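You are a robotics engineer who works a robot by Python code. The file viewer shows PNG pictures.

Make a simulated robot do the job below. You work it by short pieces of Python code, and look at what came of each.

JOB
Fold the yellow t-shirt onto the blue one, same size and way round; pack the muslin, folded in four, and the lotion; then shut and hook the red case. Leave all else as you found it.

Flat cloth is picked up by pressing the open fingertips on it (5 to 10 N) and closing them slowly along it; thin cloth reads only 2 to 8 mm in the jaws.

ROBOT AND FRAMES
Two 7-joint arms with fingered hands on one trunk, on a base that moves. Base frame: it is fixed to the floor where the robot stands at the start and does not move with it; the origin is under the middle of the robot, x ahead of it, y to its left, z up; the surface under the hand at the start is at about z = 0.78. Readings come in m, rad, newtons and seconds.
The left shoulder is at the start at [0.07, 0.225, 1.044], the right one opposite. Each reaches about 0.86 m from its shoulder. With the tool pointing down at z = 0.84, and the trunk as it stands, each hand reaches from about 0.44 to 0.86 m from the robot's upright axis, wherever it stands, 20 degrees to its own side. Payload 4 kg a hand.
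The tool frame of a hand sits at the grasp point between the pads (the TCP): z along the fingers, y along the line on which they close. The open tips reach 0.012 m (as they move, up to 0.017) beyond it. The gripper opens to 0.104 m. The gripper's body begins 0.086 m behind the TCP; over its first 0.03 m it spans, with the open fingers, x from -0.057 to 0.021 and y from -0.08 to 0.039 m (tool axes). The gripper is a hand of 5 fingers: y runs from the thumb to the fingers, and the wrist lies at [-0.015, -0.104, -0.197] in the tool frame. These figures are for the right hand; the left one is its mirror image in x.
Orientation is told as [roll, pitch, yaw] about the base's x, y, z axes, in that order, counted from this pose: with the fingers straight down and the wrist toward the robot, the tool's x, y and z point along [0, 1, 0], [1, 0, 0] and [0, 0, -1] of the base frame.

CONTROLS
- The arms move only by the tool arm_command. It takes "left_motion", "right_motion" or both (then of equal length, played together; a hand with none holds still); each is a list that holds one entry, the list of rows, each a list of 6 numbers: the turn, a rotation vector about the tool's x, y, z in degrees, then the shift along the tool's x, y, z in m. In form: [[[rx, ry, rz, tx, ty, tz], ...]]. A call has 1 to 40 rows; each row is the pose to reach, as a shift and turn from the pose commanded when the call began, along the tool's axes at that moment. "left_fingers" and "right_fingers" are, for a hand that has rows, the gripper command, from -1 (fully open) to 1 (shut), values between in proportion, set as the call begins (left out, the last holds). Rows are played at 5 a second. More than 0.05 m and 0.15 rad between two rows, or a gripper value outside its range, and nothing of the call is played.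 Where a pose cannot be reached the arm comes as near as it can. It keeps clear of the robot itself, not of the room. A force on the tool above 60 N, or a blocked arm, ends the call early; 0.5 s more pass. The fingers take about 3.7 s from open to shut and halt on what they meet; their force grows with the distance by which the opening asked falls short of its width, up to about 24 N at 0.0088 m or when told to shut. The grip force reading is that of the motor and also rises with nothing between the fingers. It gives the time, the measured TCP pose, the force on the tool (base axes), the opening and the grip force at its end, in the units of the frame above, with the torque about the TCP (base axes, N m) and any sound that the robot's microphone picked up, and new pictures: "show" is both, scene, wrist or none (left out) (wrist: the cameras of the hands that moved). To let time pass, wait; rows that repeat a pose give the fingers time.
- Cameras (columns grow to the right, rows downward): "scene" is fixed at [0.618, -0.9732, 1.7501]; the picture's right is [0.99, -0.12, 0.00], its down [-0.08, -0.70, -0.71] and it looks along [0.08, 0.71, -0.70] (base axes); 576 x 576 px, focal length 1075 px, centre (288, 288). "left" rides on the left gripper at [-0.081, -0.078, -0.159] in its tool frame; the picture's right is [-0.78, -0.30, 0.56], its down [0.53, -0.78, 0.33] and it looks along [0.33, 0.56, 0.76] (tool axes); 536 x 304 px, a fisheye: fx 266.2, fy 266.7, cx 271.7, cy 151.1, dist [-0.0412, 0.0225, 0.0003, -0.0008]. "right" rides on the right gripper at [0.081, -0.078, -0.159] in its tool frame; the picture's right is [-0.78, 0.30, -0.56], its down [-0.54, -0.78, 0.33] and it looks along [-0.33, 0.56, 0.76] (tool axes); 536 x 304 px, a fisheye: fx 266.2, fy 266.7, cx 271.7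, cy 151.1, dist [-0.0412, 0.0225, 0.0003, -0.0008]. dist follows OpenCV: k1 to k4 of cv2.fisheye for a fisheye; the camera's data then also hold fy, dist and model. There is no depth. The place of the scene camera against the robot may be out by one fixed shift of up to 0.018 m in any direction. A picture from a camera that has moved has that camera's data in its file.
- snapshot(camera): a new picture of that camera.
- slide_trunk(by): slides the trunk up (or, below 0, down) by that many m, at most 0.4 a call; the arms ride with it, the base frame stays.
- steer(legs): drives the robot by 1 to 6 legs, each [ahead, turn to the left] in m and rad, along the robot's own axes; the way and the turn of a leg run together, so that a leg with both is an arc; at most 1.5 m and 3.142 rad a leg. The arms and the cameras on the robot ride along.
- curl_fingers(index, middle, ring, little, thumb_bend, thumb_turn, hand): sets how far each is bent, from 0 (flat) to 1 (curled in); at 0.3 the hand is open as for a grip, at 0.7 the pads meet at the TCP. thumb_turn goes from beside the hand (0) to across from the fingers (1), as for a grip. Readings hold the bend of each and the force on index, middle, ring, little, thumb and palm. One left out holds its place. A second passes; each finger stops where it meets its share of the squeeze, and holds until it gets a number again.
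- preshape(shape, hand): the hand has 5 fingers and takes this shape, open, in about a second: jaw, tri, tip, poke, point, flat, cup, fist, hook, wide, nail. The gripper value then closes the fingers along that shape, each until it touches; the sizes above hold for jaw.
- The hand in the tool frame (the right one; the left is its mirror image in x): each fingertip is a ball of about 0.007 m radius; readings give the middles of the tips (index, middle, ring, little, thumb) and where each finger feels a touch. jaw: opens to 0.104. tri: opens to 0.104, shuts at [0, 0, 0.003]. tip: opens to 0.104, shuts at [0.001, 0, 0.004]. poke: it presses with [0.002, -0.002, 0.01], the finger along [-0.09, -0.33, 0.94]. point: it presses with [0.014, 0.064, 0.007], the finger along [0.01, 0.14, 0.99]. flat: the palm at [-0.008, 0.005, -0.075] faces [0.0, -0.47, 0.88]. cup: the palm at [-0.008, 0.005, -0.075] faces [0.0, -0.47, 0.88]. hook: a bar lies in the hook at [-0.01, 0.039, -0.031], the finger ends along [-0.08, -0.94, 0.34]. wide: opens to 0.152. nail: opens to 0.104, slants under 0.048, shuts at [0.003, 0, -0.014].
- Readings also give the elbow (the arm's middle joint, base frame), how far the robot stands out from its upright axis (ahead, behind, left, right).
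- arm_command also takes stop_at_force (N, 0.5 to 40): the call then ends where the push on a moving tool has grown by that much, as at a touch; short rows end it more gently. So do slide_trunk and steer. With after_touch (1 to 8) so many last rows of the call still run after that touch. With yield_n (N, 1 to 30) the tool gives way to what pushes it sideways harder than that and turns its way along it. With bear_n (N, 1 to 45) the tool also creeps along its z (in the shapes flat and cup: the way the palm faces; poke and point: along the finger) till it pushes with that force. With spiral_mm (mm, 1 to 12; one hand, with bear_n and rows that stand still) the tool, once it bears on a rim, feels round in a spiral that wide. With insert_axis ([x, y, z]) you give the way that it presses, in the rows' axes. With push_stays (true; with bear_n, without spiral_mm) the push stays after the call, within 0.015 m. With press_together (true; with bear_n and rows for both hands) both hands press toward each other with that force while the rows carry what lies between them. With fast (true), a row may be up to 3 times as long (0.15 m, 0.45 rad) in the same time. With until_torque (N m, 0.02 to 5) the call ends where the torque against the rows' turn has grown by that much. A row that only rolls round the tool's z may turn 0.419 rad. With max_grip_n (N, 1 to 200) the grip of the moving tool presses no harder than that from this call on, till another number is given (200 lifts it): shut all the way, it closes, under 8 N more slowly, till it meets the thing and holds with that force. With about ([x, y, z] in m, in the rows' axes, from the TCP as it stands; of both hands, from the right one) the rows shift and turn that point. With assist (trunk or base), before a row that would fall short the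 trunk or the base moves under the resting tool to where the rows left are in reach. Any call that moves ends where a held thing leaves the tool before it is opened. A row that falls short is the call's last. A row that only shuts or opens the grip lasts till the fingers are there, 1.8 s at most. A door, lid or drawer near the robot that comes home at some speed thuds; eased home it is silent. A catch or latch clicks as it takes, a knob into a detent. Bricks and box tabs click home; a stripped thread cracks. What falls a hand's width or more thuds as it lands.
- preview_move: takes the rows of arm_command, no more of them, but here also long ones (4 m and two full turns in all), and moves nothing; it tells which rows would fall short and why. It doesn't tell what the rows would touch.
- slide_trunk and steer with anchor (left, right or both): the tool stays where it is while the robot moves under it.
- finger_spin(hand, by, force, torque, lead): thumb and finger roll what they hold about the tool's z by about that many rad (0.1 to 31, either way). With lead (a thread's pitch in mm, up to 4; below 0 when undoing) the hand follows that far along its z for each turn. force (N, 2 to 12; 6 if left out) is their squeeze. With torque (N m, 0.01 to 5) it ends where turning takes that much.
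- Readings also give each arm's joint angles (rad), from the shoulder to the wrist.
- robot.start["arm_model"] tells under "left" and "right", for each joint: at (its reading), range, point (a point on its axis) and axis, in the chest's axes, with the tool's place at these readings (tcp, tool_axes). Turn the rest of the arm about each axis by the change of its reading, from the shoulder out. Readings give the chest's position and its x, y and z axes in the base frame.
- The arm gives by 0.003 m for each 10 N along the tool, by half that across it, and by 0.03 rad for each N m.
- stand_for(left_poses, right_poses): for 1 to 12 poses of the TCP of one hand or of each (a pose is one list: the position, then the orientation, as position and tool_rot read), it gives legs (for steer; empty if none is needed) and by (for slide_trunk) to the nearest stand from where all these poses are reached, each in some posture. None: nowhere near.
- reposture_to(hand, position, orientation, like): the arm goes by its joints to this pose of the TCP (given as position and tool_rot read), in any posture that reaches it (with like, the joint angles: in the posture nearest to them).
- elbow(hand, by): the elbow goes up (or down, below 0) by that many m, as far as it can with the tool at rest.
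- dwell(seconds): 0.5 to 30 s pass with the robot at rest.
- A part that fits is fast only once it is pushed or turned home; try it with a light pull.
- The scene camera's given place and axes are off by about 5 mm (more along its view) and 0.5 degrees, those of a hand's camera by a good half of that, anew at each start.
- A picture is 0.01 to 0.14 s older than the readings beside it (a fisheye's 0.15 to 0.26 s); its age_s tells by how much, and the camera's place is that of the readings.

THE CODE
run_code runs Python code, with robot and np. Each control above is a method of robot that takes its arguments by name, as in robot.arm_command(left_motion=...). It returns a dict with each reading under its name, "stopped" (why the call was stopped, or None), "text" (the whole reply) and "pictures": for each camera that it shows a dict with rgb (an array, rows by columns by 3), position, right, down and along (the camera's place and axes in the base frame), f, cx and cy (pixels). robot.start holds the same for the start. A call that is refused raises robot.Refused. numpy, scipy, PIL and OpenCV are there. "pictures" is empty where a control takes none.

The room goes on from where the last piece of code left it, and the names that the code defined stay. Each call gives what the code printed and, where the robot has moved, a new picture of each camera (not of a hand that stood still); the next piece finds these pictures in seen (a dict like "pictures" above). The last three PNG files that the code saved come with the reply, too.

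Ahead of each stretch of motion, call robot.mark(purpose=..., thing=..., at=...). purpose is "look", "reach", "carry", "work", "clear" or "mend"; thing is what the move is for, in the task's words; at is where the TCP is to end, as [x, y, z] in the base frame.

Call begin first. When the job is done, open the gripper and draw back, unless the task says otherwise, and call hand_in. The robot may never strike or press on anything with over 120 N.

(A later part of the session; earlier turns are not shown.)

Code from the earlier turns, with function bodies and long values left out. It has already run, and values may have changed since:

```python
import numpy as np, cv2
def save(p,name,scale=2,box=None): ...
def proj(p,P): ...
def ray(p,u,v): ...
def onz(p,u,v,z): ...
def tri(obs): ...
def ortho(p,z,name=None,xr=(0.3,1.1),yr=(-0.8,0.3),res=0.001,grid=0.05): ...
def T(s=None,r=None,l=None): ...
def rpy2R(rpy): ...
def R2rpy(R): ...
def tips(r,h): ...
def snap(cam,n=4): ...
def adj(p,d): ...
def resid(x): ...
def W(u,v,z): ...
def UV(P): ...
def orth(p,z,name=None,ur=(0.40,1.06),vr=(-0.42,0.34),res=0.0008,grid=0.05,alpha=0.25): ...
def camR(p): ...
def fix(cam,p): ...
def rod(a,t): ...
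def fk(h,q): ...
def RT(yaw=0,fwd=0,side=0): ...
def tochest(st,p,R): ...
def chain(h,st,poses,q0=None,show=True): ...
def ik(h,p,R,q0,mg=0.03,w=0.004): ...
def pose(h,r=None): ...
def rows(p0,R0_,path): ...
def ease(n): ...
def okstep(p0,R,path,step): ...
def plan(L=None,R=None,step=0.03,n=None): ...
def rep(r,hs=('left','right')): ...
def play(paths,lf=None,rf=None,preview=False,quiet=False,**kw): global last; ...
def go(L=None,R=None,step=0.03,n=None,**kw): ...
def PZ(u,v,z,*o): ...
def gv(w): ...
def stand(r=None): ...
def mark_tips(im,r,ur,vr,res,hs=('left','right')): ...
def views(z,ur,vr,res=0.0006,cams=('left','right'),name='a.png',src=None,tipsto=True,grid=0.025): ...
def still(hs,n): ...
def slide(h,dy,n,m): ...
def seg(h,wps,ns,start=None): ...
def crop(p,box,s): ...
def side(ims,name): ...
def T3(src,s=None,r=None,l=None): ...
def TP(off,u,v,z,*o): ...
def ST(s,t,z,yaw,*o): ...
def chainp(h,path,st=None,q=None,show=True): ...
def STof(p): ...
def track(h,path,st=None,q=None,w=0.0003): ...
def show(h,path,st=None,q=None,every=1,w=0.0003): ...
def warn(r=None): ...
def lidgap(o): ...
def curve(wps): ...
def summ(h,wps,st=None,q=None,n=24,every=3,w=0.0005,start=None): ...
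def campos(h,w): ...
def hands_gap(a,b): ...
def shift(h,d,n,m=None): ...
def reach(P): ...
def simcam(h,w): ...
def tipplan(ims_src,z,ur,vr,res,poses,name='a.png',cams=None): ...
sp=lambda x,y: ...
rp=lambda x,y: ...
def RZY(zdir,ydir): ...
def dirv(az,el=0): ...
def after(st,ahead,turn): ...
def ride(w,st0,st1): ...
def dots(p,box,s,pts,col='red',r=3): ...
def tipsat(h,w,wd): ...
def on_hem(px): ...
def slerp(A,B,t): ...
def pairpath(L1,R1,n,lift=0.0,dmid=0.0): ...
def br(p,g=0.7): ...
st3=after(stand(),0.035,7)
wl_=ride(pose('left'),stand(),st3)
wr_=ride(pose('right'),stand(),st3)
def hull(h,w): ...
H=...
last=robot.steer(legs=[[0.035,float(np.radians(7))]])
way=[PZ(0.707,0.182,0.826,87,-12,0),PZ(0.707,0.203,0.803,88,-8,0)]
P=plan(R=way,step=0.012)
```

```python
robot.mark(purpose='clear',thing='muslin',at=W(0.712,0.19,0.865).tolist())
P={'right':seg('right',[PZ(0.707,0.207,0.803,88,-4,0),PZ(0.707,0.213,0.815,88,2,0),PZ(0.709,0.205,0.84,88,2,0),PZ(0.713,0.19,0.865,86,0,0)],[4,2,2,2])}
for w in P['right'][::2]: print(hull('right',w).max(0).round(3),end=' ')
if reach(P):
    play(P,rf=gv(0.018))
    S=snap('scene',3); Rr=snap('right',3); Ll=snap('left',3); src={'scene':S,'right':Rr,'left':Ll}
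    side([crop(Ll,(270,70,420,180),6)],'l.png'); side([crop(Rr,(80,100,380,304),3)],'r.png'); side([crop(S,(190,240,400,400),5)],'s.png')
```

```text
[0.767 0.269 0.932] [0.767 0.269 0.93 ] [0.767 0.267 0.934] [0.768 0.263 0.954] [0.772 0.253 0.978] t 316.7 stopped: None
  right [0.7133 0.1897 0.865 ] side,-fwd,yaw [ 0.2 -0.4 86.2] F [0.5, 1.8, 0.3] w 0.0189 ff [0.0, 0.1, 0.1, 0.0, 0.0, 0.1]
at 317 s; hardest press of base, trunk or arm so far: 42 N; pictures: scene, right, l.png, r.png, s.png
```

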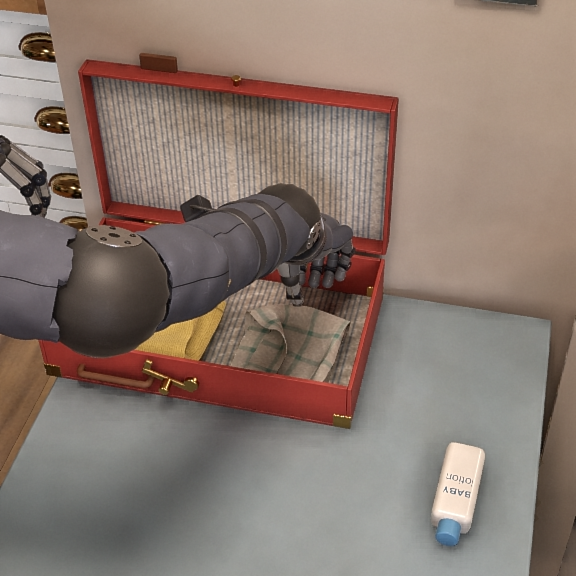

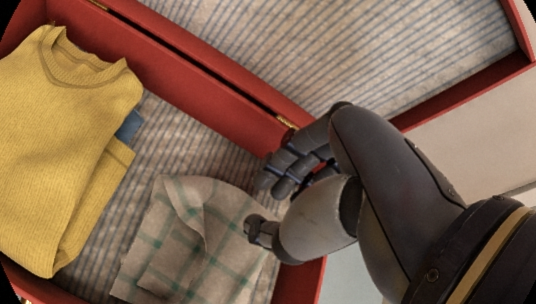

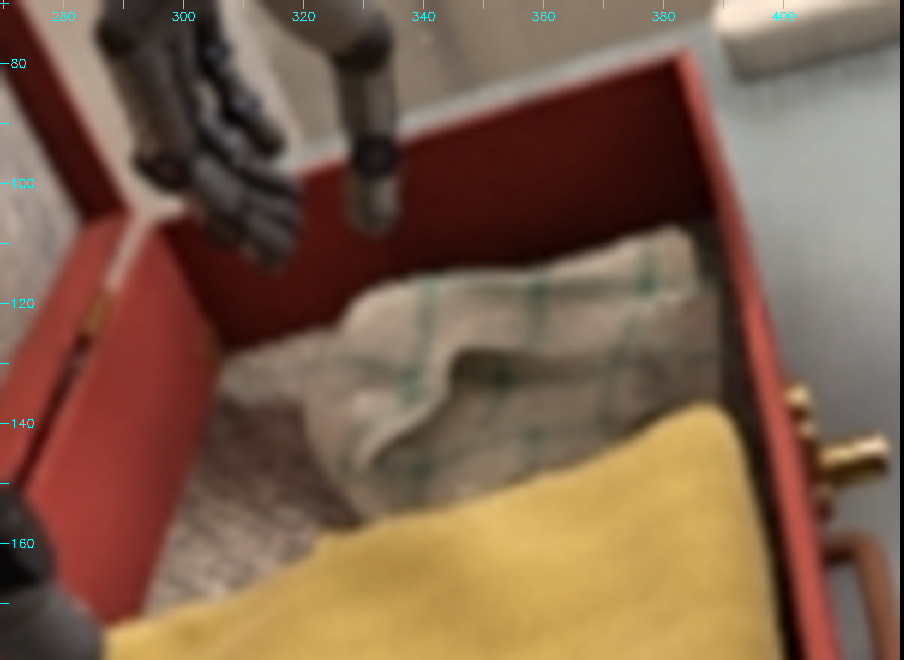

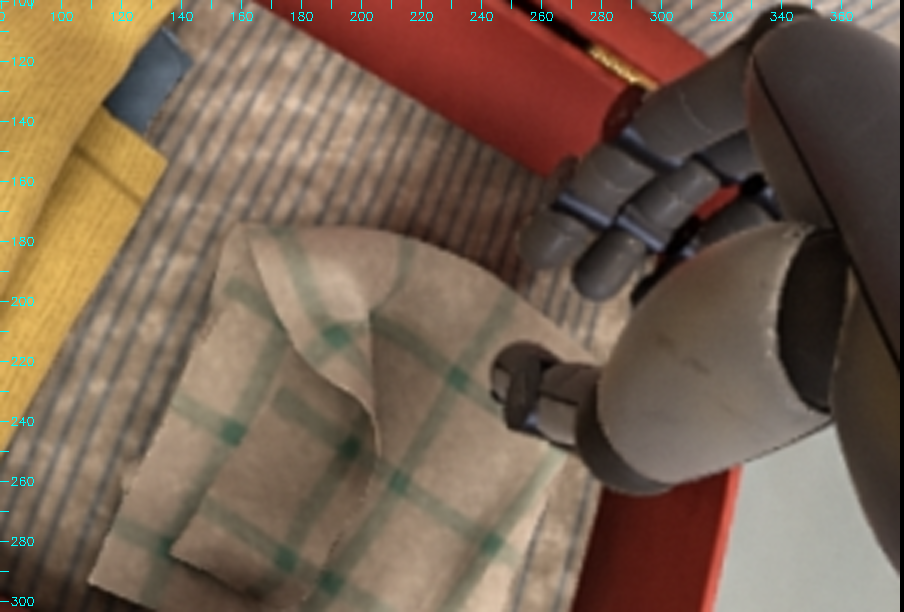

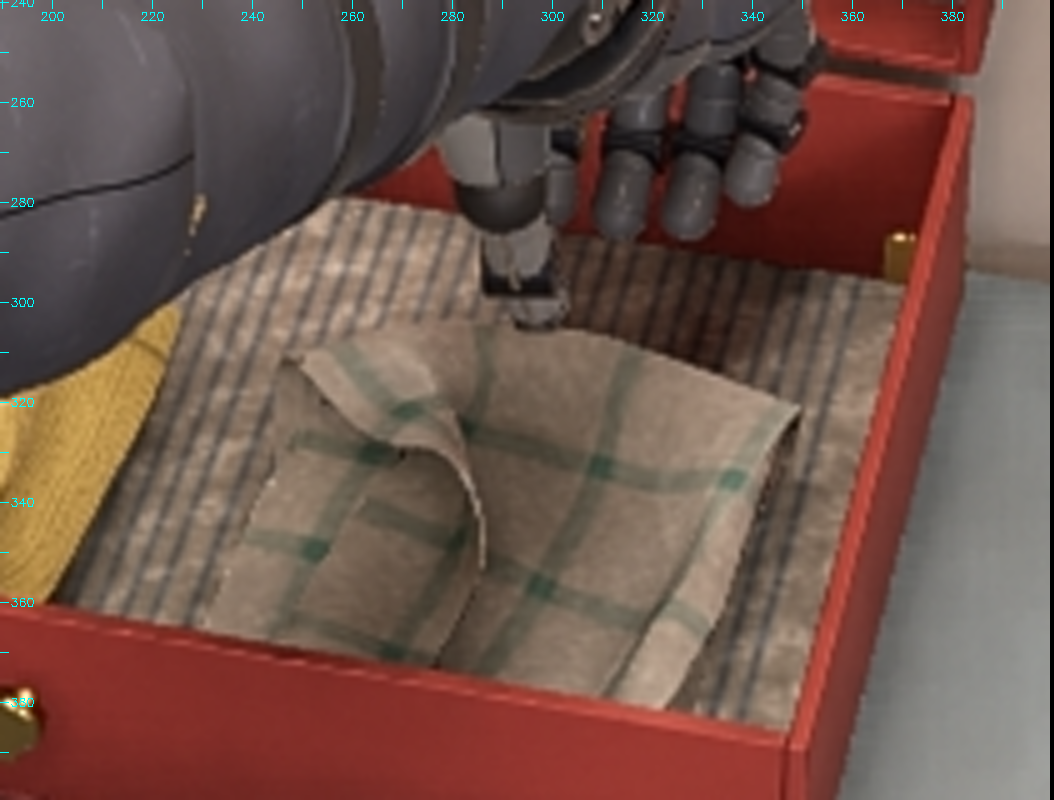

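```python
S=snap('scene',6); Rr=snap('right',6); Ll=snap('left',6); src={'scene':S,'right':Rr,'left':Ll}; F={c:fix(c,src[c]) for c in src}
pts={'ridge near':((246,311),(162,175),None),'x2':((271,321.5),(191,211),(338,134)),'hem a':((270,329),(183,221),None),'hem top':((282,334),(200,232),(345,128)),'hem b':((286.5,350),(205,248),None),'x3':((281,348),(196,248),(353,132)),'x4':((268,369.5),(175,286),None),'hem c':((277,372),(188,290),None),'lowx':((252,349.5),(157,244),None),'topx':((297,357),(212,260),None)}
for k,(s_,r_,l_) in pts.items():
    X,res=T3(F,s=s_,r=r_,l=l_); print(k,X.round(4),res)
ims=[orth(br(F[c],0.75),0.789,None,(0.60,0.81),(0.06,0.28),0.0004,grid=0.025,alpha=0.15) for c in ('scene','right')]
side(ims,'a.png')
```

```text
ridge near [0.6441 0.1945 0.8041] [0.0006 0.0006]
x2 [0.6795 0.1753 0.8149] [0.0021 0.0027 0.0019]
hem a [0.6786 0.168  0.8052] [0.0034 0.0034]
hem top [0.6955 0.1622 0.8123] [0.0037 0.0045 0.0036]
hem b [0.7059 0.1539 0.7915] [0.0005 0.0005]
x3 [0.6983 0.1505 0.7993] [0.0021 0.0024 0.0027]
x4 [0.6913 0.1121 0.7975] [0.0017 0.0017]
hem c [0.7029 0.1124 0.7961] [0.0009 0.0009]
lowx [0.6647 0.14   0.7965] [0.0014 0.0014]
topx [0.7189 0.1473 0.7878] [0.0013 0.0013]
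at 317 s; hardest press of base, trunk or arm so far: 42 N; pictures: a.png
```

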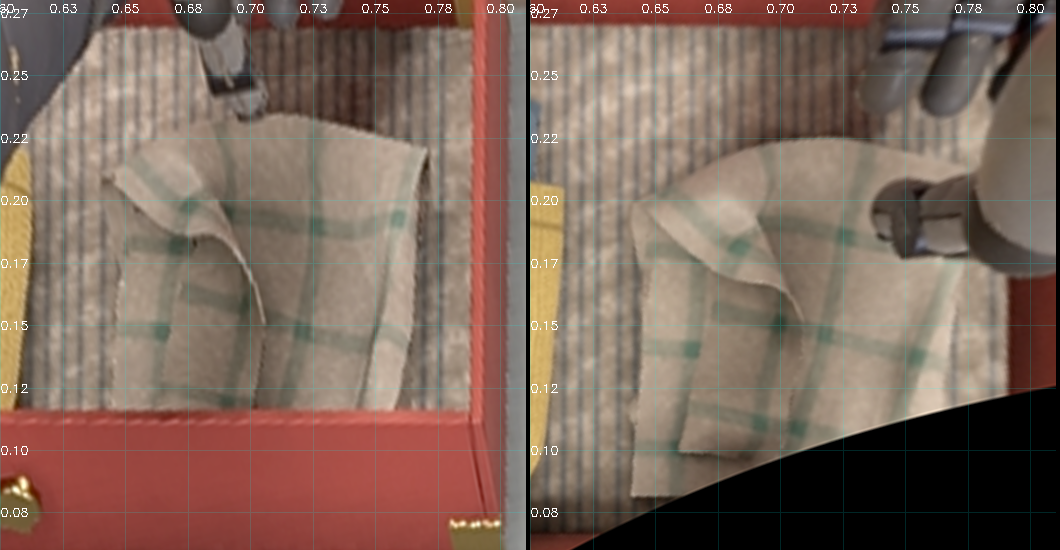

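```python
wd=0.055; oT=(0.0,-(wd/2+0.008),0.003)
th=[(0.717,0.170,0.825),(0.716,0.169,0.7995),(0.692,0.164,0.7995),(0.670,0.153,0.802),(0.655,0.137,0.802),(0.646,0.118,0.801),(0.640,0.108,0.801)]
wps=[TP(oT,*t,86,7,0) for t in th]
P={'right':seg('right',wps,[4,3,2,2,2,2,1])}
for w in wps[1::2]: H=hull('right',w); print(H.min(0).round(3),H.max(0).round(3), UV(tipsat('right',w,wd))[[0,2]].round(3).tolist())
show('right',P['right'],every=4)
robot.mark(purpose='mend',thing='muslin',at=wps[-1][0].tolist())
P1={'right':P['right'][:11]}
if reach(P):
    play(P1,rf=gv(wd),stop_at_force=8)
    S=snap('scene',3); Rr=snap('right',3); Ll=snap('left',3); src={'scene':S,'right':Rr,'left':Ll}
    side([crop(Ll,(270,70,420,180),6)],'l.png'); side([crop(br(Rr),(120,120,380,304),3)],'r.png'); side([crop(br(S),(190,260,380,400),5)],'s.png')
```

```text
[0.688 0.106 0.794] [0.78  0.255 0.934] [[0.715, 0.24, 0.807], [0.749, 0.237, 0.811]]
[0.642 0.09  0.797] [0.734 0.239 0.937] [[0.669, 0.224, 0.81], [0.703, 0.221, 0.814]]
[0.618 0.055 0.796] [0.71  0.204 0.936] [[0.645, 0.189, 0.809], [0.679, 0.186, 0.813]]
right err 0.000 mg 0.86 [ 1.13  0.55 -1.7   1.1   1.74 -0.35 -0.46] el [ 0.64 -0.18  1.16] wr [0.73 0.08 1.02] lidgap 0.146
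right err 0.000 mg 0.89 [ 1.07  0.53 -1.67  1.08  1.69 -0.32 -0.45] el [ 0.63 -0.18  1.14] wr [0.71 0.07 0.99] lidgap 0.149
right err 0.000 mg 0.90 [ 1.04  0.63 -1.67  1.32  1.19 -0.31  0.04] el [ 0.64 -0.22  1.14] wr [0.67 0.05 0.99] lidgap 0.171
right err 0.000 mg 1.00 [ 0.93  0.74 -1.57  1.49  0.96 -0.36  0.18] el [ 0.63 -0.26  1.13] wr [0.65 0.01 0.99] lidgap 0.208
t 321.5 stopped: None
  right [0.673  0.1877 0.8096] side,-fwd,yaw [-0.1 -6.7 85.7] F [1.2, 1.0, 0.4] w 0.0537 ff [0.1, 0.0, 0.0, 0.1, 0.0, 0.1]
at 322 s; hardest press of base, trunk or arm so far: 42 N; pictures: scene, right, l.png, r.png, s.png
```

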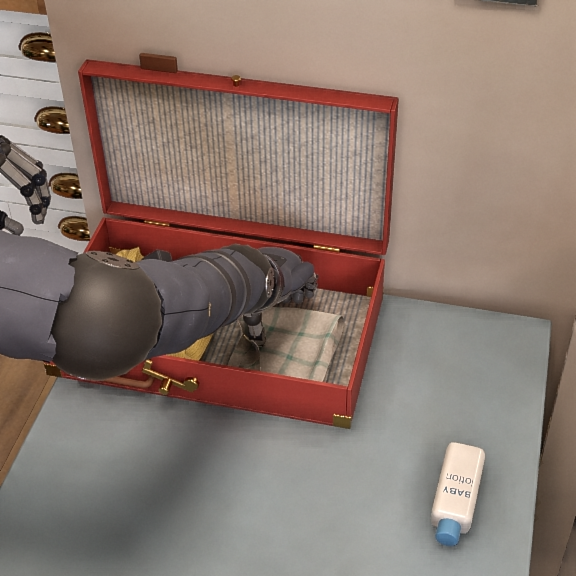

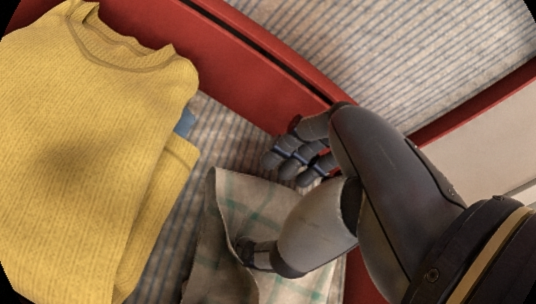

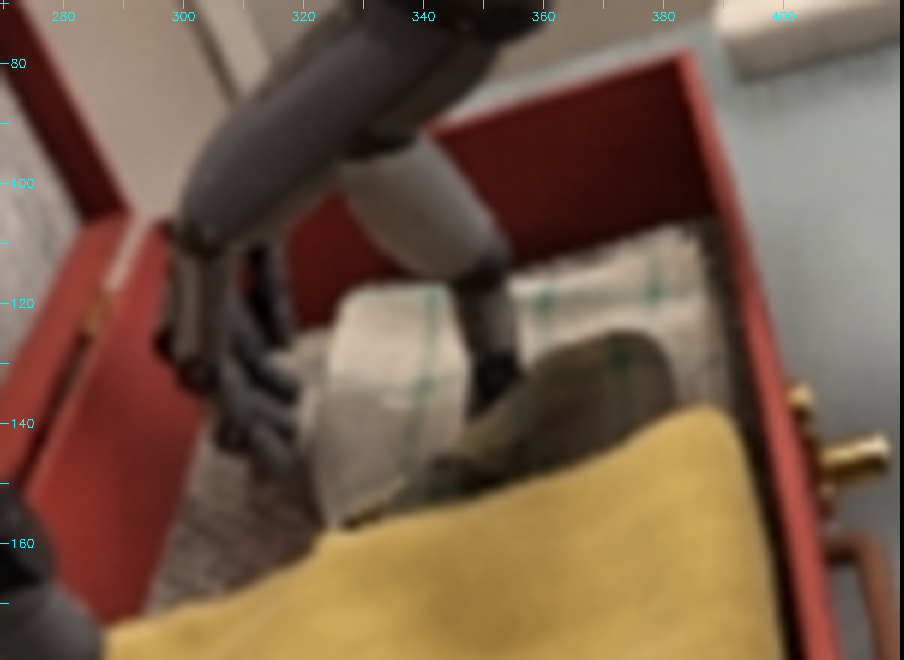

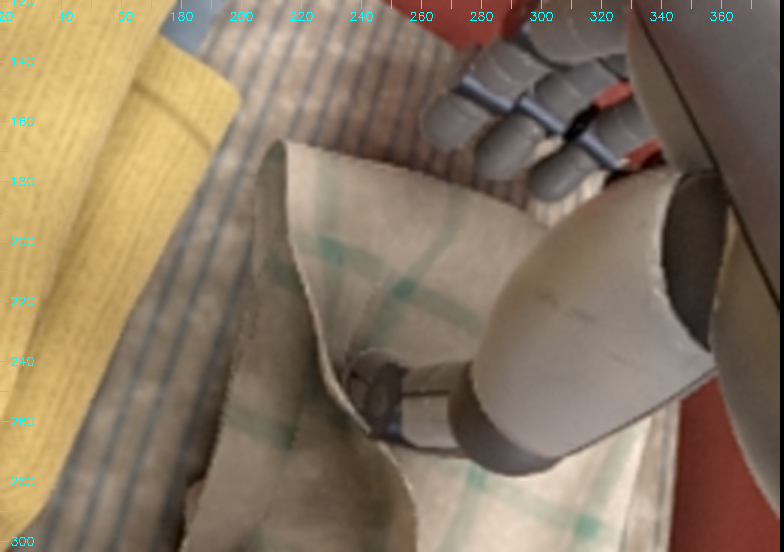

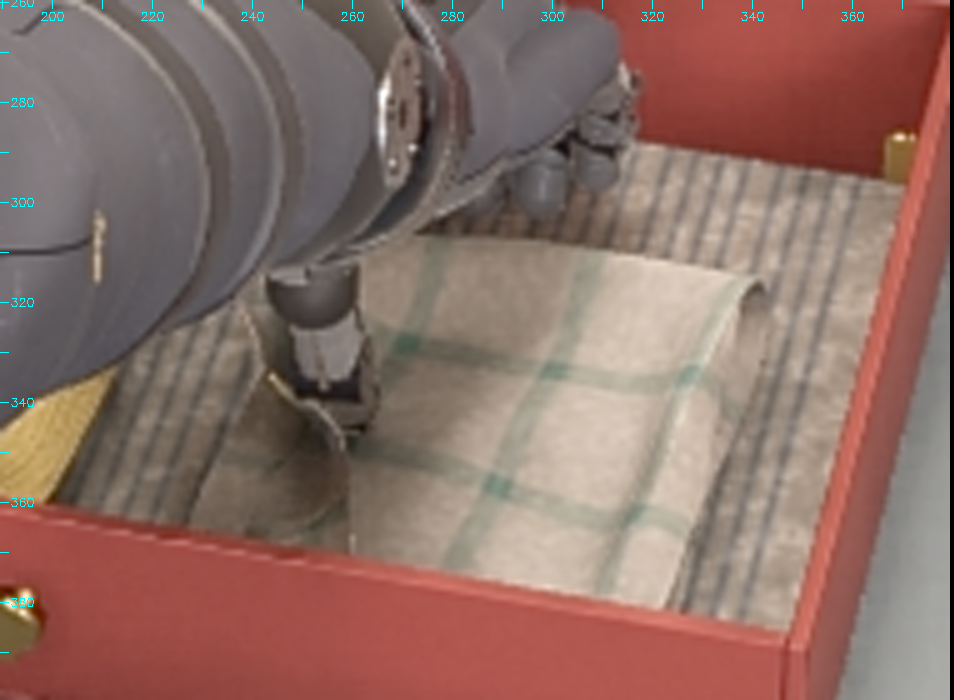

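```python
th=[(0.656,0.140,0.806),(0.646,0.120,0.806),(0.636,0.108,0.804),(0.634,0.108,0.83)]
wps=[TP(oT,*t,86,7,0) for t in th]
P={'right':seg('right',wps,[2,2,2,2])}
if reach(P):
    play(P)
    S=snap('scene',3); Rr=snap('right',3); Ll=snap('left',3); src={'scene':S,'right':Rr,'left':Ll}
    side([crop(Ll,(270,70,420,180),6)],'l.png'); side([crop(br(Rr),(120,100,380,304),3)],'r.png'); side([crop(br(S),(170,260,380,400),5)],'s.png')
```

```text
t 323.7 stopped: None
  right [0.6353 0.1429 0.8362] side,-fwd,yaw [ 0.1 -7.1 86.2] F [-0.2, 0.9, -0.6] w 0.0537 ff [0.1, 0.1, 0.0, 0.1, 0.1, 0.1]
at 324 s; hardest press of base, trunk or arm so far: 42 N; pictures: scene, right, l.png, r.png, s.png
```

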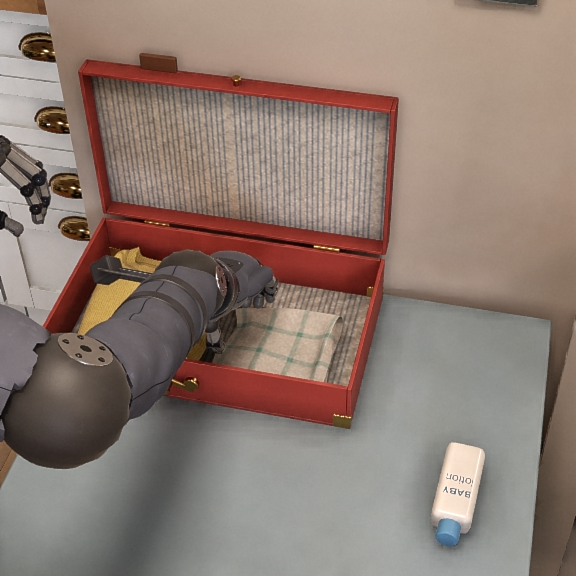

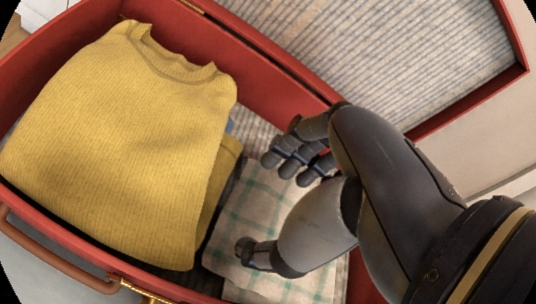

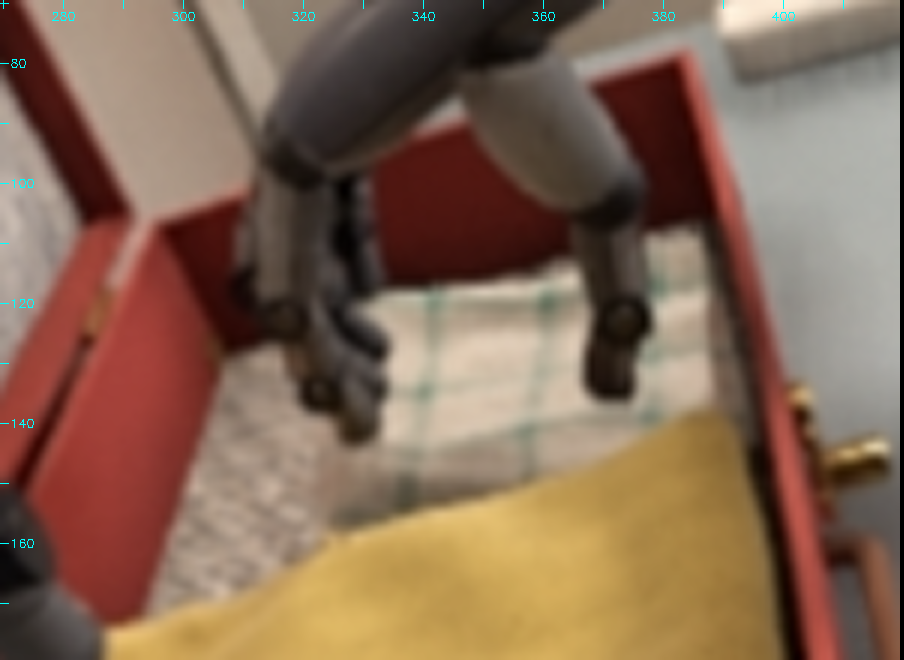

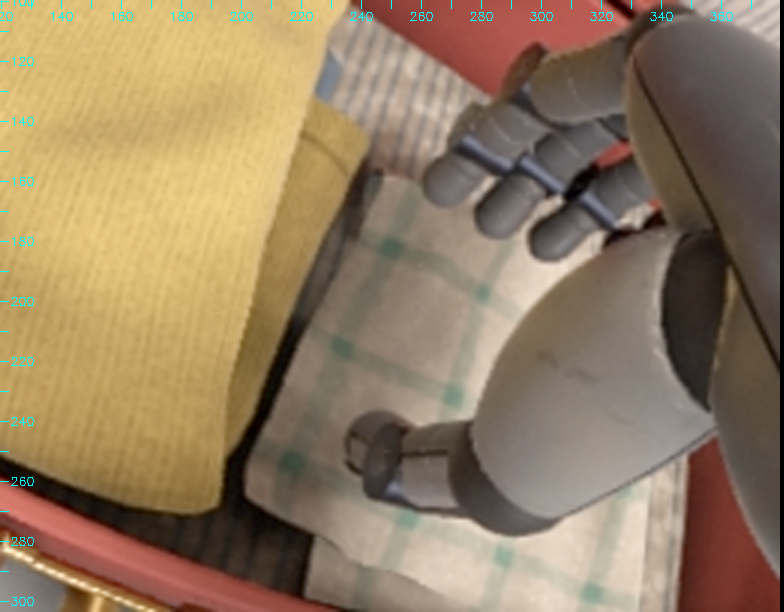

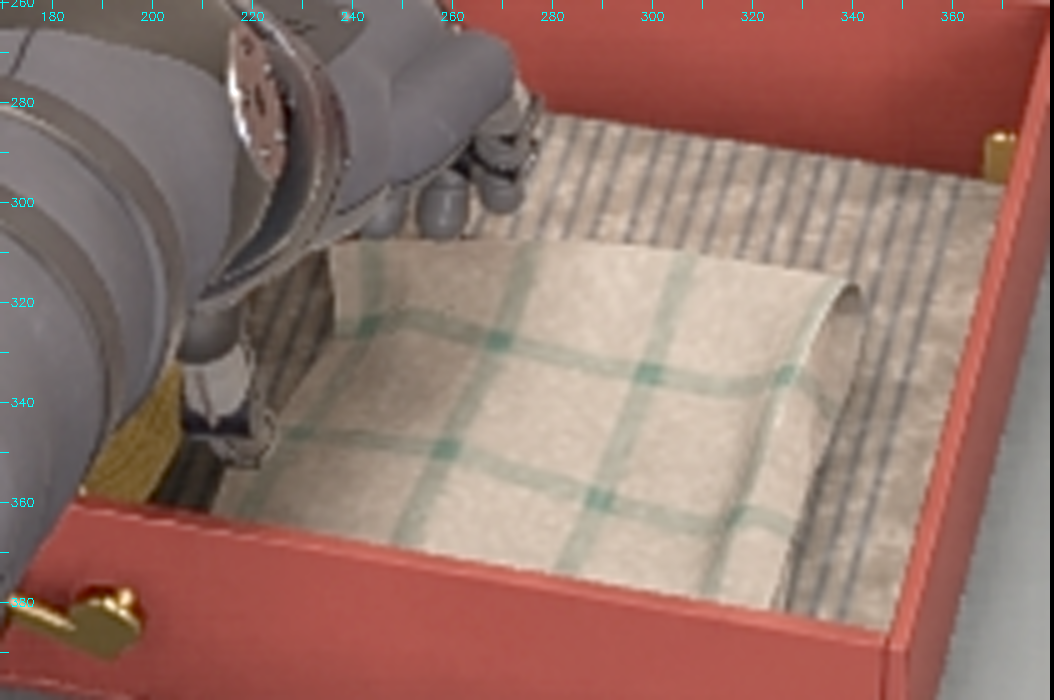

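```python
S=snap('scene',6); Ll=snap('left',6); F={'scene':fix('scene',S),'left':fix('left',Ll),'right':fix('right',Rr)}
side([crop(S,(420,430,500,555),6),crop(Ll,(380,50,440,95),10)],'s.png')
side([orth(F['scene'],z,None,(0.87,0.99),(-0.10,0.09),0.0003,grid=0.025,alpha=0.2) for z in (0.78,0.795,0.81)],'a.png')
```

```text
at 324 s; hardest press of base, trunk or arm so far: 42 N; pictures: s.png, a.png
```

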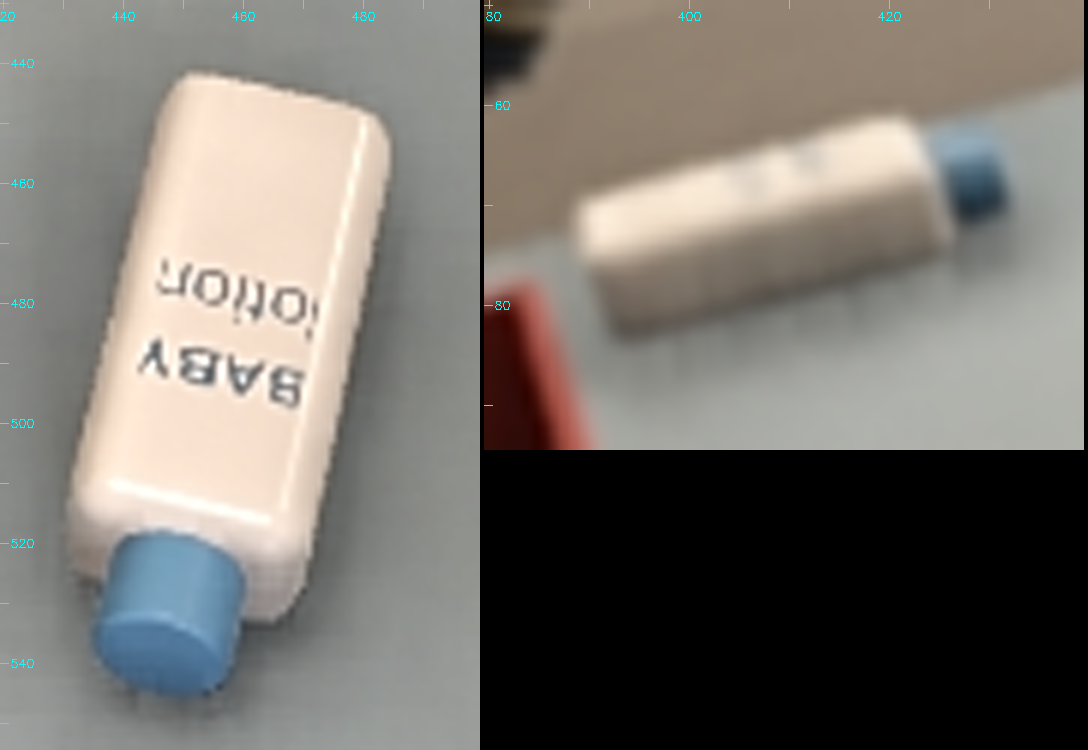

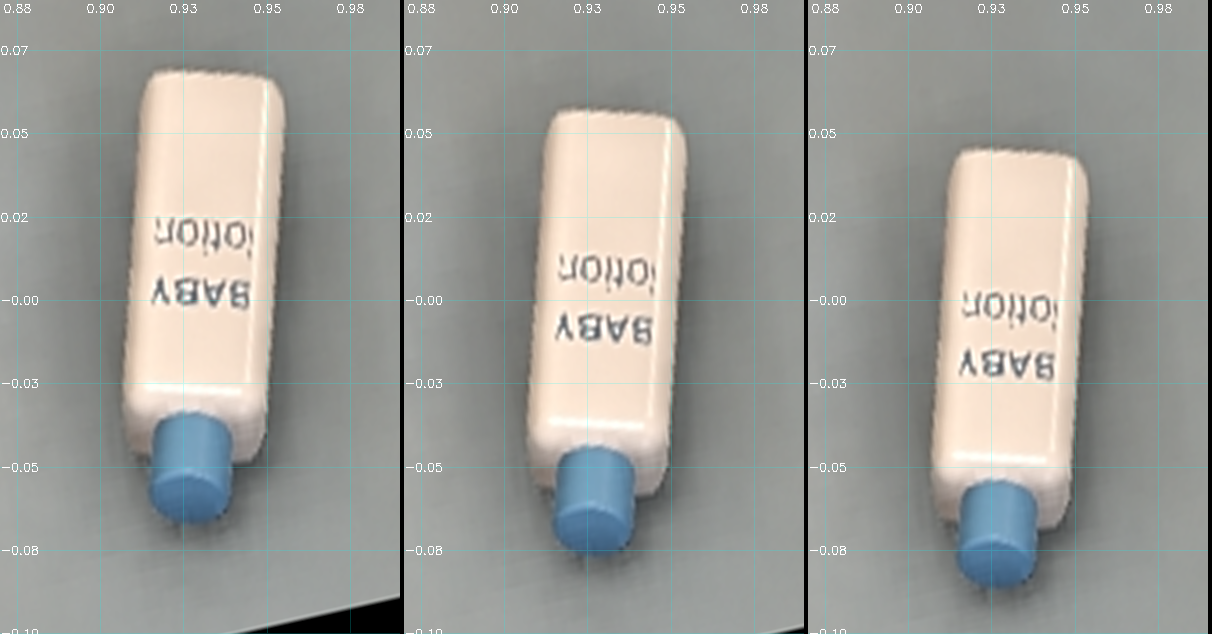

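```python
GLo=PZ(0.930,0.0,0.798,-4,5,0)
robot.mark(purpose='reach',thing='lotion',at=GLo[0].tolist())
way=[PZ(0.66,0.14,0.89,82,0,0),PZ(0.74,0.11,0.935,60,-6,0),PZ(0.86,0.04,0.915,20,0,0),PZ(0.924,0.002,0.865,-4,5,0)]
P=plan(R=way,step=0.03); print(len(P['right'])); show('right',P['right']+[GLo],every=2)
print([round(hull('right',w)[:,1].max(),3) for w in P['right'][::3]], hull('right',GLo).max(0).round(3))
print(reach({'right':P['right']+seg('right',[GLo],[3],start=way[-1])}))
```

```text
18
right err 0.000 mg 0.84 [ 1.18  0.78 -1.73  1.64  0.98 -0.49  0.37] el [ 0.66 -0.26  1.19] wr [0.65 0.03 1.06] lidgap 0.196
right err 0.000 mg 0.87 [ 1.25  0.8  -1.7   1.64  1.06 -0.65  0.42] el [ 0.66 -0.26  1.21] wr [0.67 0.04 1.1 ] lidgap 0.187
right err 0.000 mg 0.91 [ 1.3   0.83 -1.66  1.61  1.09 -0.78  0.53] el [ 0.66 -0.26  1.22] wr [0.7  0.03 1.14] lidgap 0.190
right err 0.000 mg 0.94 [ 1.29  0.86 -1.63  1.55  1.02 -0.84  0.71] el [ 0.66 -0.27  1.22] wr [0.72 0.02 1.14] lidgap 0.203
right err 0.000 mg 0.97 [ 1.25  0.88 -1.59  1.5   0.88 -0.88  0.94] el [ 0.66 -0.28  1.22] wr [0.74 0.   1.13] lidgap 0.219
right err 0.000 mg 1.01 [ 1.21  0.88 -1.56  1.43  0.78 -0.92  1.14] el [ 0.66 -0.29  1.21] wr [ 0.76 -0.01  1.12] lidgap 0.230
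right err 0.000 mg 1.03 [ 1.17  0.85 -1.54  1.33  0.68 -0.97  1.32] el [ 0.66 -0.28  1.2 ] wr [ 0.78 -0.01  1.1 ] lidgap 0.232
right err 0.000 mg 1.01 [ 1.13  0.79 -1.52  1.2   0.61 -1.    1.46] el [ 0.65 -0.26  1.19] wr [ 0.79 -0.01  1.07] lidgap 0.229
right err 0.000 mg 1.00 [ 1.1   0.74 -1.51  1.08  0.57 -1.    1.54] el [ 0.65 -0.25  1.17] wr [ 0.8  -0.    1.05] lidgap 0.227
[np.float64(0.196), np.float64(0.197), np.float64(0.174), np.float64(0.127), np.float64(0.076), np.float64(0.038)] [0.983 0.03  0.925]
True
at 324 s; hardest press of base, trunk or arm so far: 42 N; pictures: scene
```

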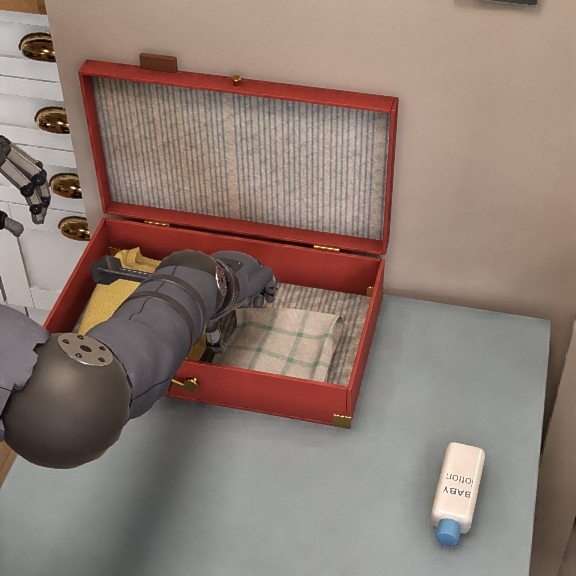

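```python
Pall=P['right']; k=7
play({'right':Pall[:k]},rf=gv(0.066))
S=snap('scene',4); Rr=snap('right',5); F={'scene':fix('scene',S),'right':fix('right',Rr)}
side([orth(br(F[c],0.8),0.79,None,(0.58,0.81),(0.05,0.28),0.0004,grid=0.025,alpha=0.15) for c in ('scene','right')],'a.png')
save(Rr,'r.png',2)
```

```text
t 325.6 stopped: None
  right [0.7438 0.1079 0.9354] side,-fwd,yaw [ 0.1  5.9 58.8] F [-0.4, 0.3, 0.2] w 0.0647 ff [0.0, 0.0, 0.0, 0.0, 0.1, 0.1]
at 326 s; hardest press of base, trunk or arm so far: 42 N; pictures: scene, right, a.png, r.png
```

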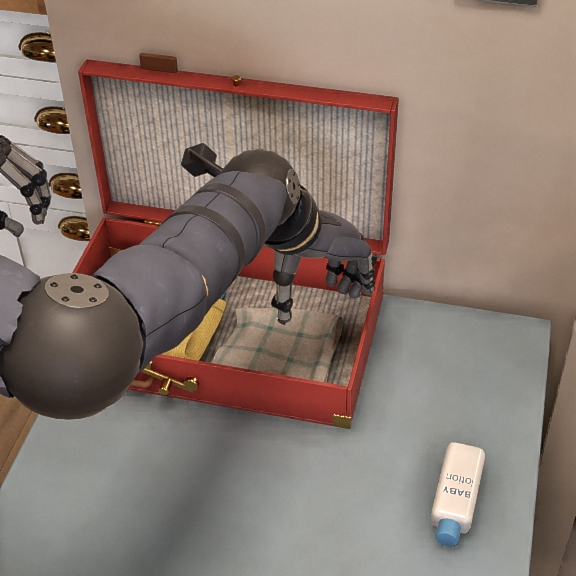

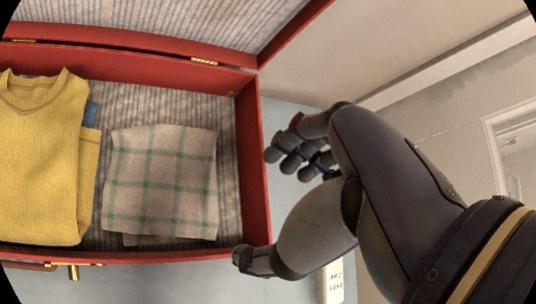

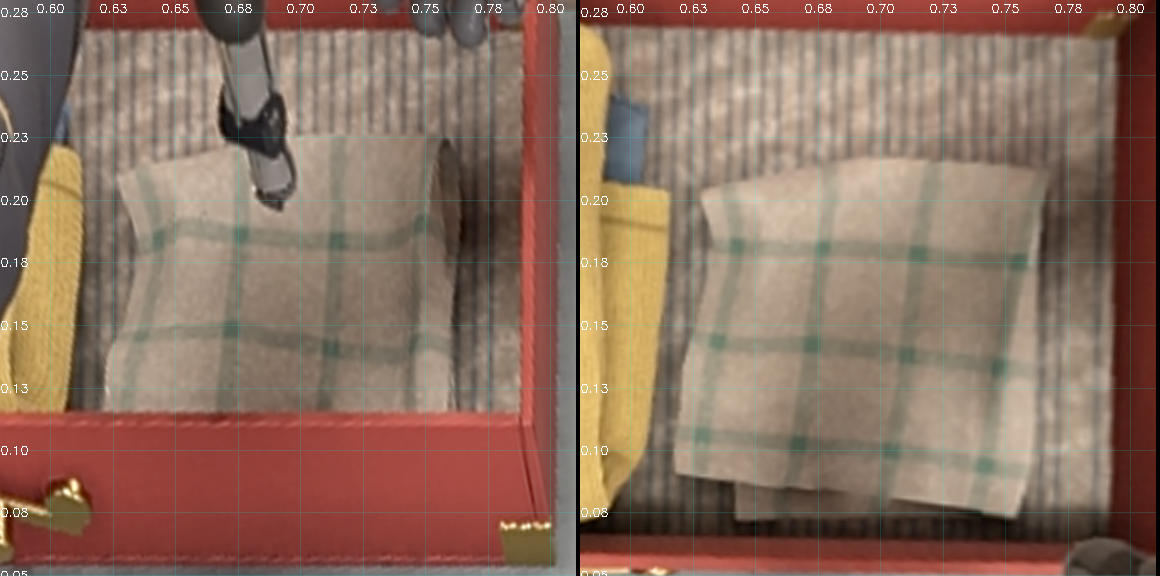

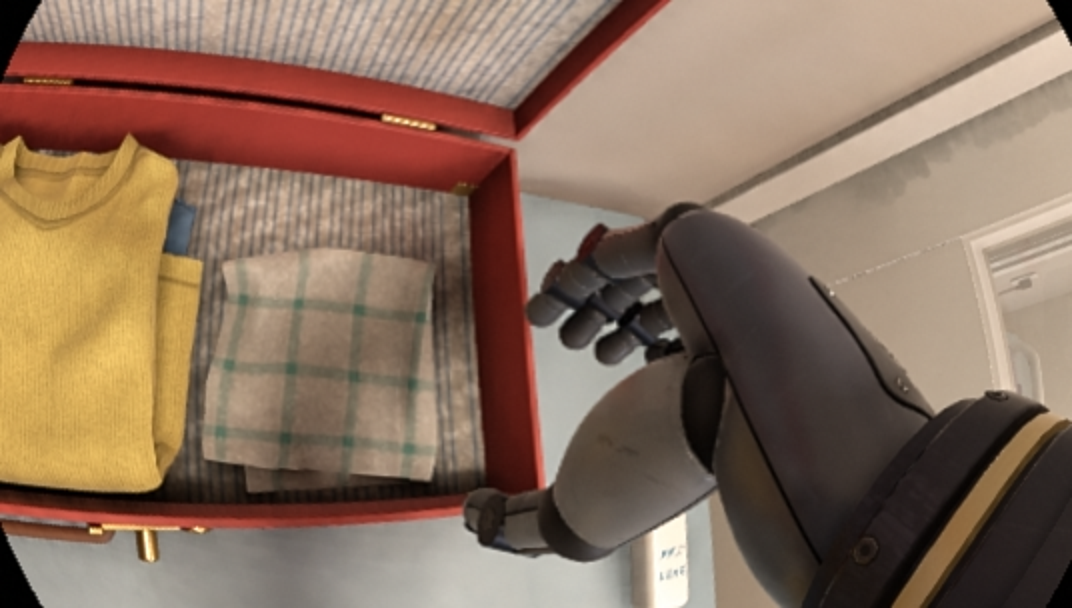

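```python
P=plan(R=way[2:],step=0.03); print(len(P['right']))
if reach(P):
    play(P)
    S=snap('scene',2); Rr=snap('right',3); src={'scene':S,'right':Rr}
    tipplan(src,0.805,(0.85,1.01),(-0.10,0.09),0.0004,[('right',GLo,0.064)],name='a.png'); save(Rr,'r.png',2)
```

```text
12
t 328.4 stopped: None
  right [0.9255 0.002  0.8663] side,-fwd,yaw [ 0.2 -5.3 -4.1] F [-0.2, 0.8, -1.2] w 0.0647 ff [0.1, 0.0, 0.1, 0.0, 0.1, 0.0]
at 328 s; hardest press of base, trunk or arm so far: 42 N; pictures: scene, right, a.png, r.png
```

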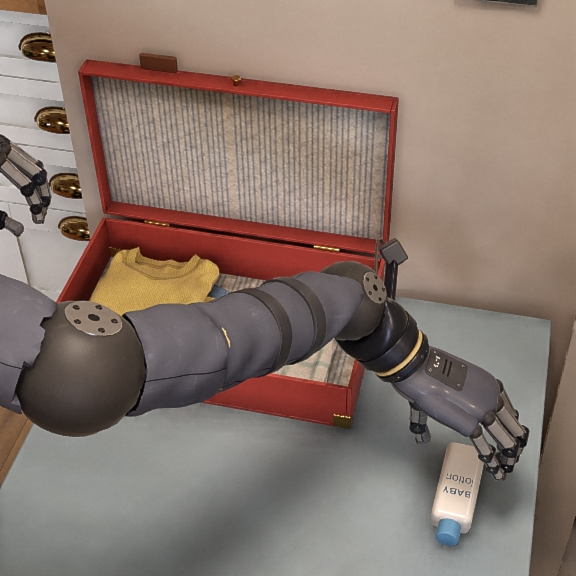

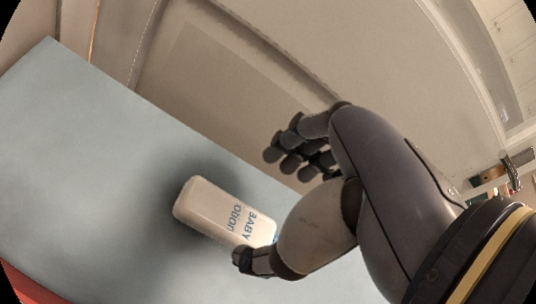

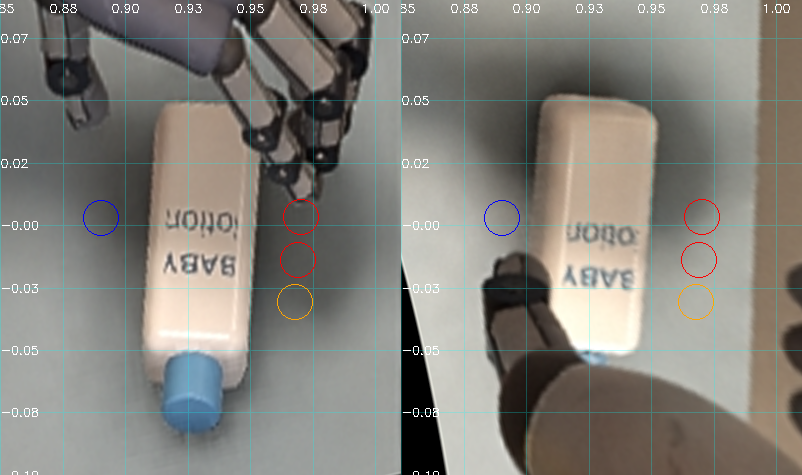

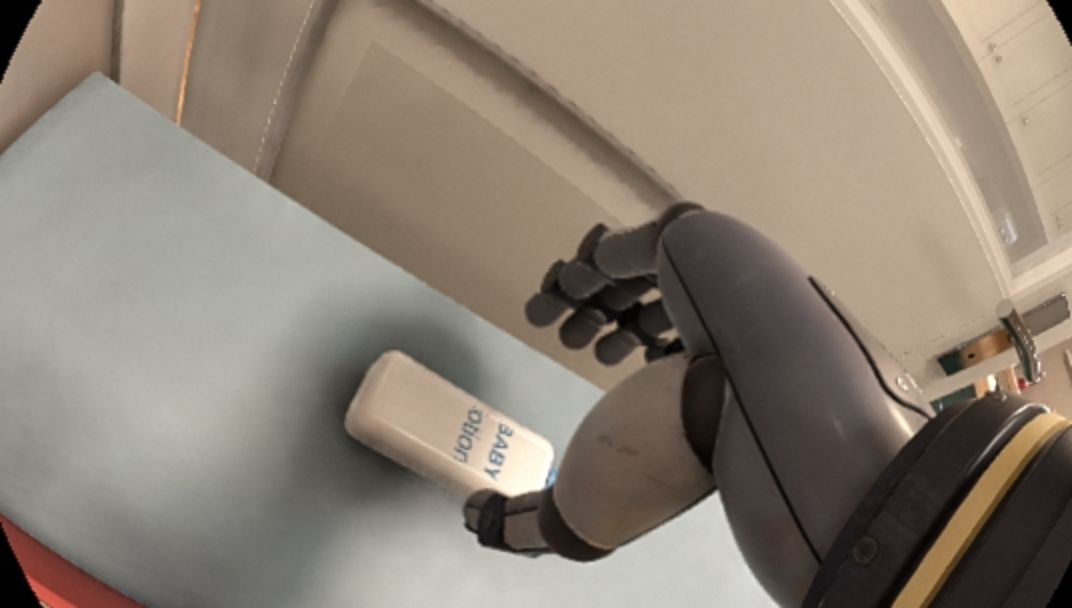

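```python
GLo=PZ(0.9285,0.0,0.798,-4,5,0)
P=plan(R=[PZ(0.9285,0.0,0.82,-4,5,0),GLo],step=0.025)
play(P)
play(still(['right'],5),rf=1,max_grip_n=14); print(last['right_fingertips'],last['right_grip_force'])
S=snap('scene',2); Rr=snap('right',2)
side([crop(S,(380,380,540,560),3),crop(Rr,(170,120,370,300),3)],'a.png')
```

```text
t 330.0 stopped: None
  right [ 9.284e-01 -3.000e-04  7.980e-01] side,-fwd,yaw [-0.1 -4.7 -4.1] F [0.2, 1.2, 0.6] w 0.0647 ff [0.0, 0.1, 0.0, 0.0, 0.0, 0.1]
t 332.4 stopped: None
  right [ 9.283e-01 -1.000e-04  7.982e-01] side,-fwd,yaw [-0.1 -4.6 -4. ] F [0.5, 1.0, 1.0] w 0.0357 ff [7.8, 3.6, 1.1, 1.4, 13.7, 0.1]
[[0.005, 0.0245, 0.0039], [-0.0125, 0.0239, 0.0041], [-0.0275, 0.0246, -0.0001], [-0.0432, 0.0232, -0.0123], [0.0011, -0.027, 0.003]] 14.4
at 332 s; hardest press of base, trunk or arm so far: 42 N; pictures: scene, right, a.png
```

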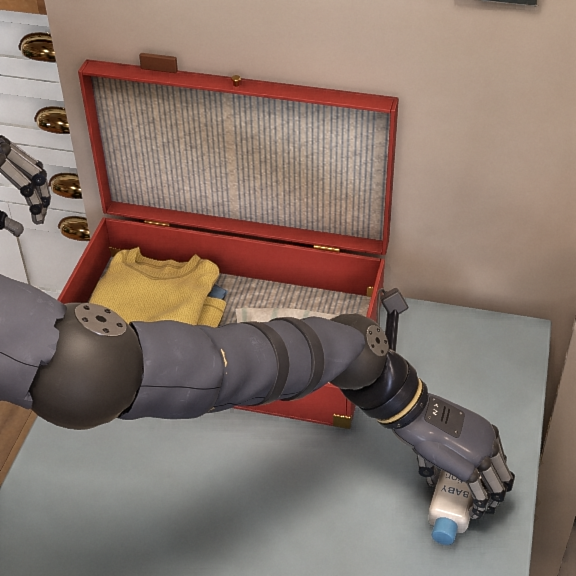

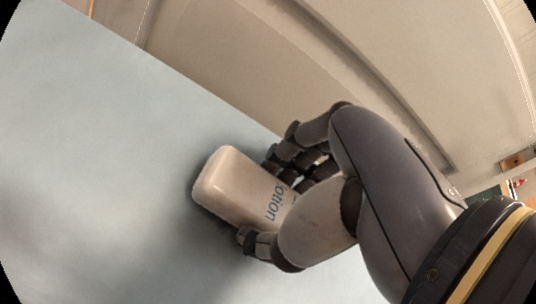

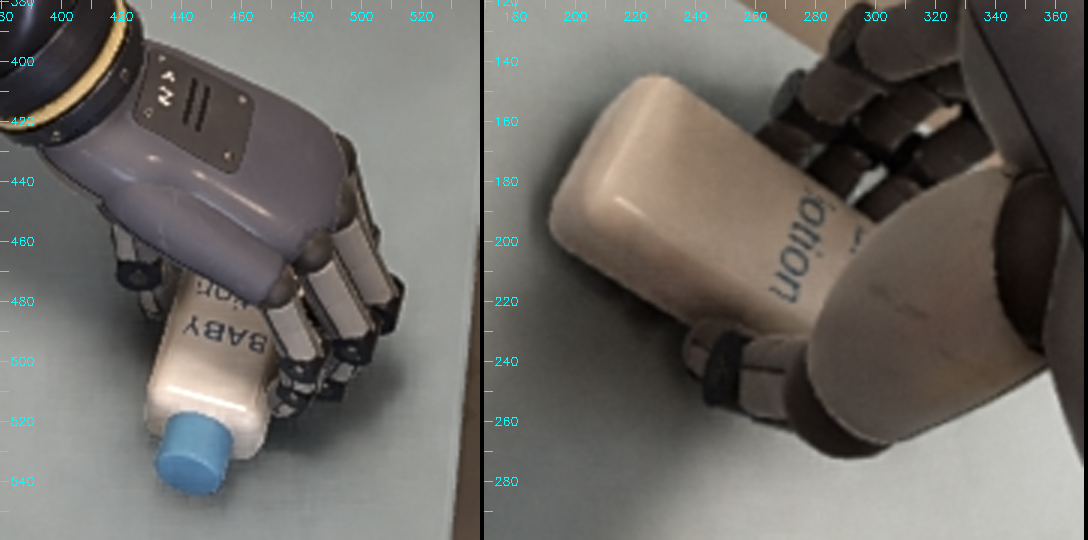

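```python
PL=PZ(0.697,0.227,0.803,90,13,0)
robot.mark(purpose='carry',thing='lotion',at=PL[0].tolist())
way=[PZ(0.925,0.003,0.86,0,4,0),PZ(0.87,0.05,0.915,28,0,0),PZ(0.76,0.14,0.92,68,2,0),PZ(0.703,0.205,0.885,88,10,0),PZ(0.697,0.222,0.842,90,13,0)]
P=plan(R=way,step=0.028); print(len(P['right'])); show('right',P['right']+[PL],every=3)
def bottle(w): return UV(w[0]+np.array([[x,y,z] for x in (0.05,-0.072) for y in (-0.023,0.02) for z in (0.02,-0.012)])@w[1].T)
for w in P['right'][2::3]+[PL]: B=bottle(w); print(B.min(0).round(3),B.max(0).round(3),hull('right',w)[:,1].max().round(3))
print(reach({'right':P['right']+seg('right',[PL],[3],start=way[-1])}))
```

```text
21
right err 0.000 mg 0.97 [ 1.13  0.74 -1.6   1.05  0.63 -0.91  1.5 ] el [ 0.65 -0.24  1.18] wr [ 0.81 -0.01  1.04] lidgap 0.233
right err 0.000 mg 0.98 [ 1.2   0.84 -1.59  1.23  0.73 -0.87  1.25] el [ 0.66 -0.27  1.2 ] wr [ 0.8  -0.02  1.09] lidgap 0.242
right err 0.000 mg 0.97 [ 1.23  0.87 -1.59  1.35  0.87 -0.78  0.94] el [ 0.66 -0.28  1.21] wr [ 0.78 -0.01  1.11] lidgap 0.233
right err 0.000 mg 0.95 [ 1.24  0.85 -1.61  1.44  0.99 -0.67  0.63] el [ 0.66 -0.27  1.21] wr [0.75 0.01 1.11] lidgap 0.215
right err 0.000 mg 0.94 [ 1.24  0.78 -1.62  1.44  1.19 -0.56  0.26] el [ 0.66 -0.25  1.21] wr [0.73 0.04 1.11] lidgap 0.185
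right err 0.000 mg 0.99 [ 1.14  0.66 -1.58  1.32  1.47 -0.42 -0.22] el [ 0.65 -0.22  1.17] wr [0.71 0.07 1.07] lidgap 0.156
right err 0.000 mg 0.95 [ 0.98  0.55 -1.44  1.14  1.68 -0.39 -0.62] el [ 0.63 -0.2   1.13] wr [0.71 0.08 1.01] lidgap 0.146
[ 0.901 -0.07   0.832] [0.948 0.052 0.867] 0.027
[ 0.87  -0.055  0.876] [0.942 0.074 0.91 ] 0.057
[ 0.812 -0.014  0.896] [0.914 0.112 0.928] 0.109
[0.747 0.042 0.899] [0.871 0.15  0.932] 0.162
[0.691 0.109 0.896] [0.821 0.189 0.931] 0.211
[0.653 0.173 0.864] [0.777 0.228 0.903] 0.251
[0.647 0.197 0.817] [0.769 0.246 0.858] 0.267
[0.647 0.202 0.778] [0.769 0.251 0.819] 0.272
True
at 332 s; hardest press of base, trunk or arm so far: 42 N; pictures: scene
```

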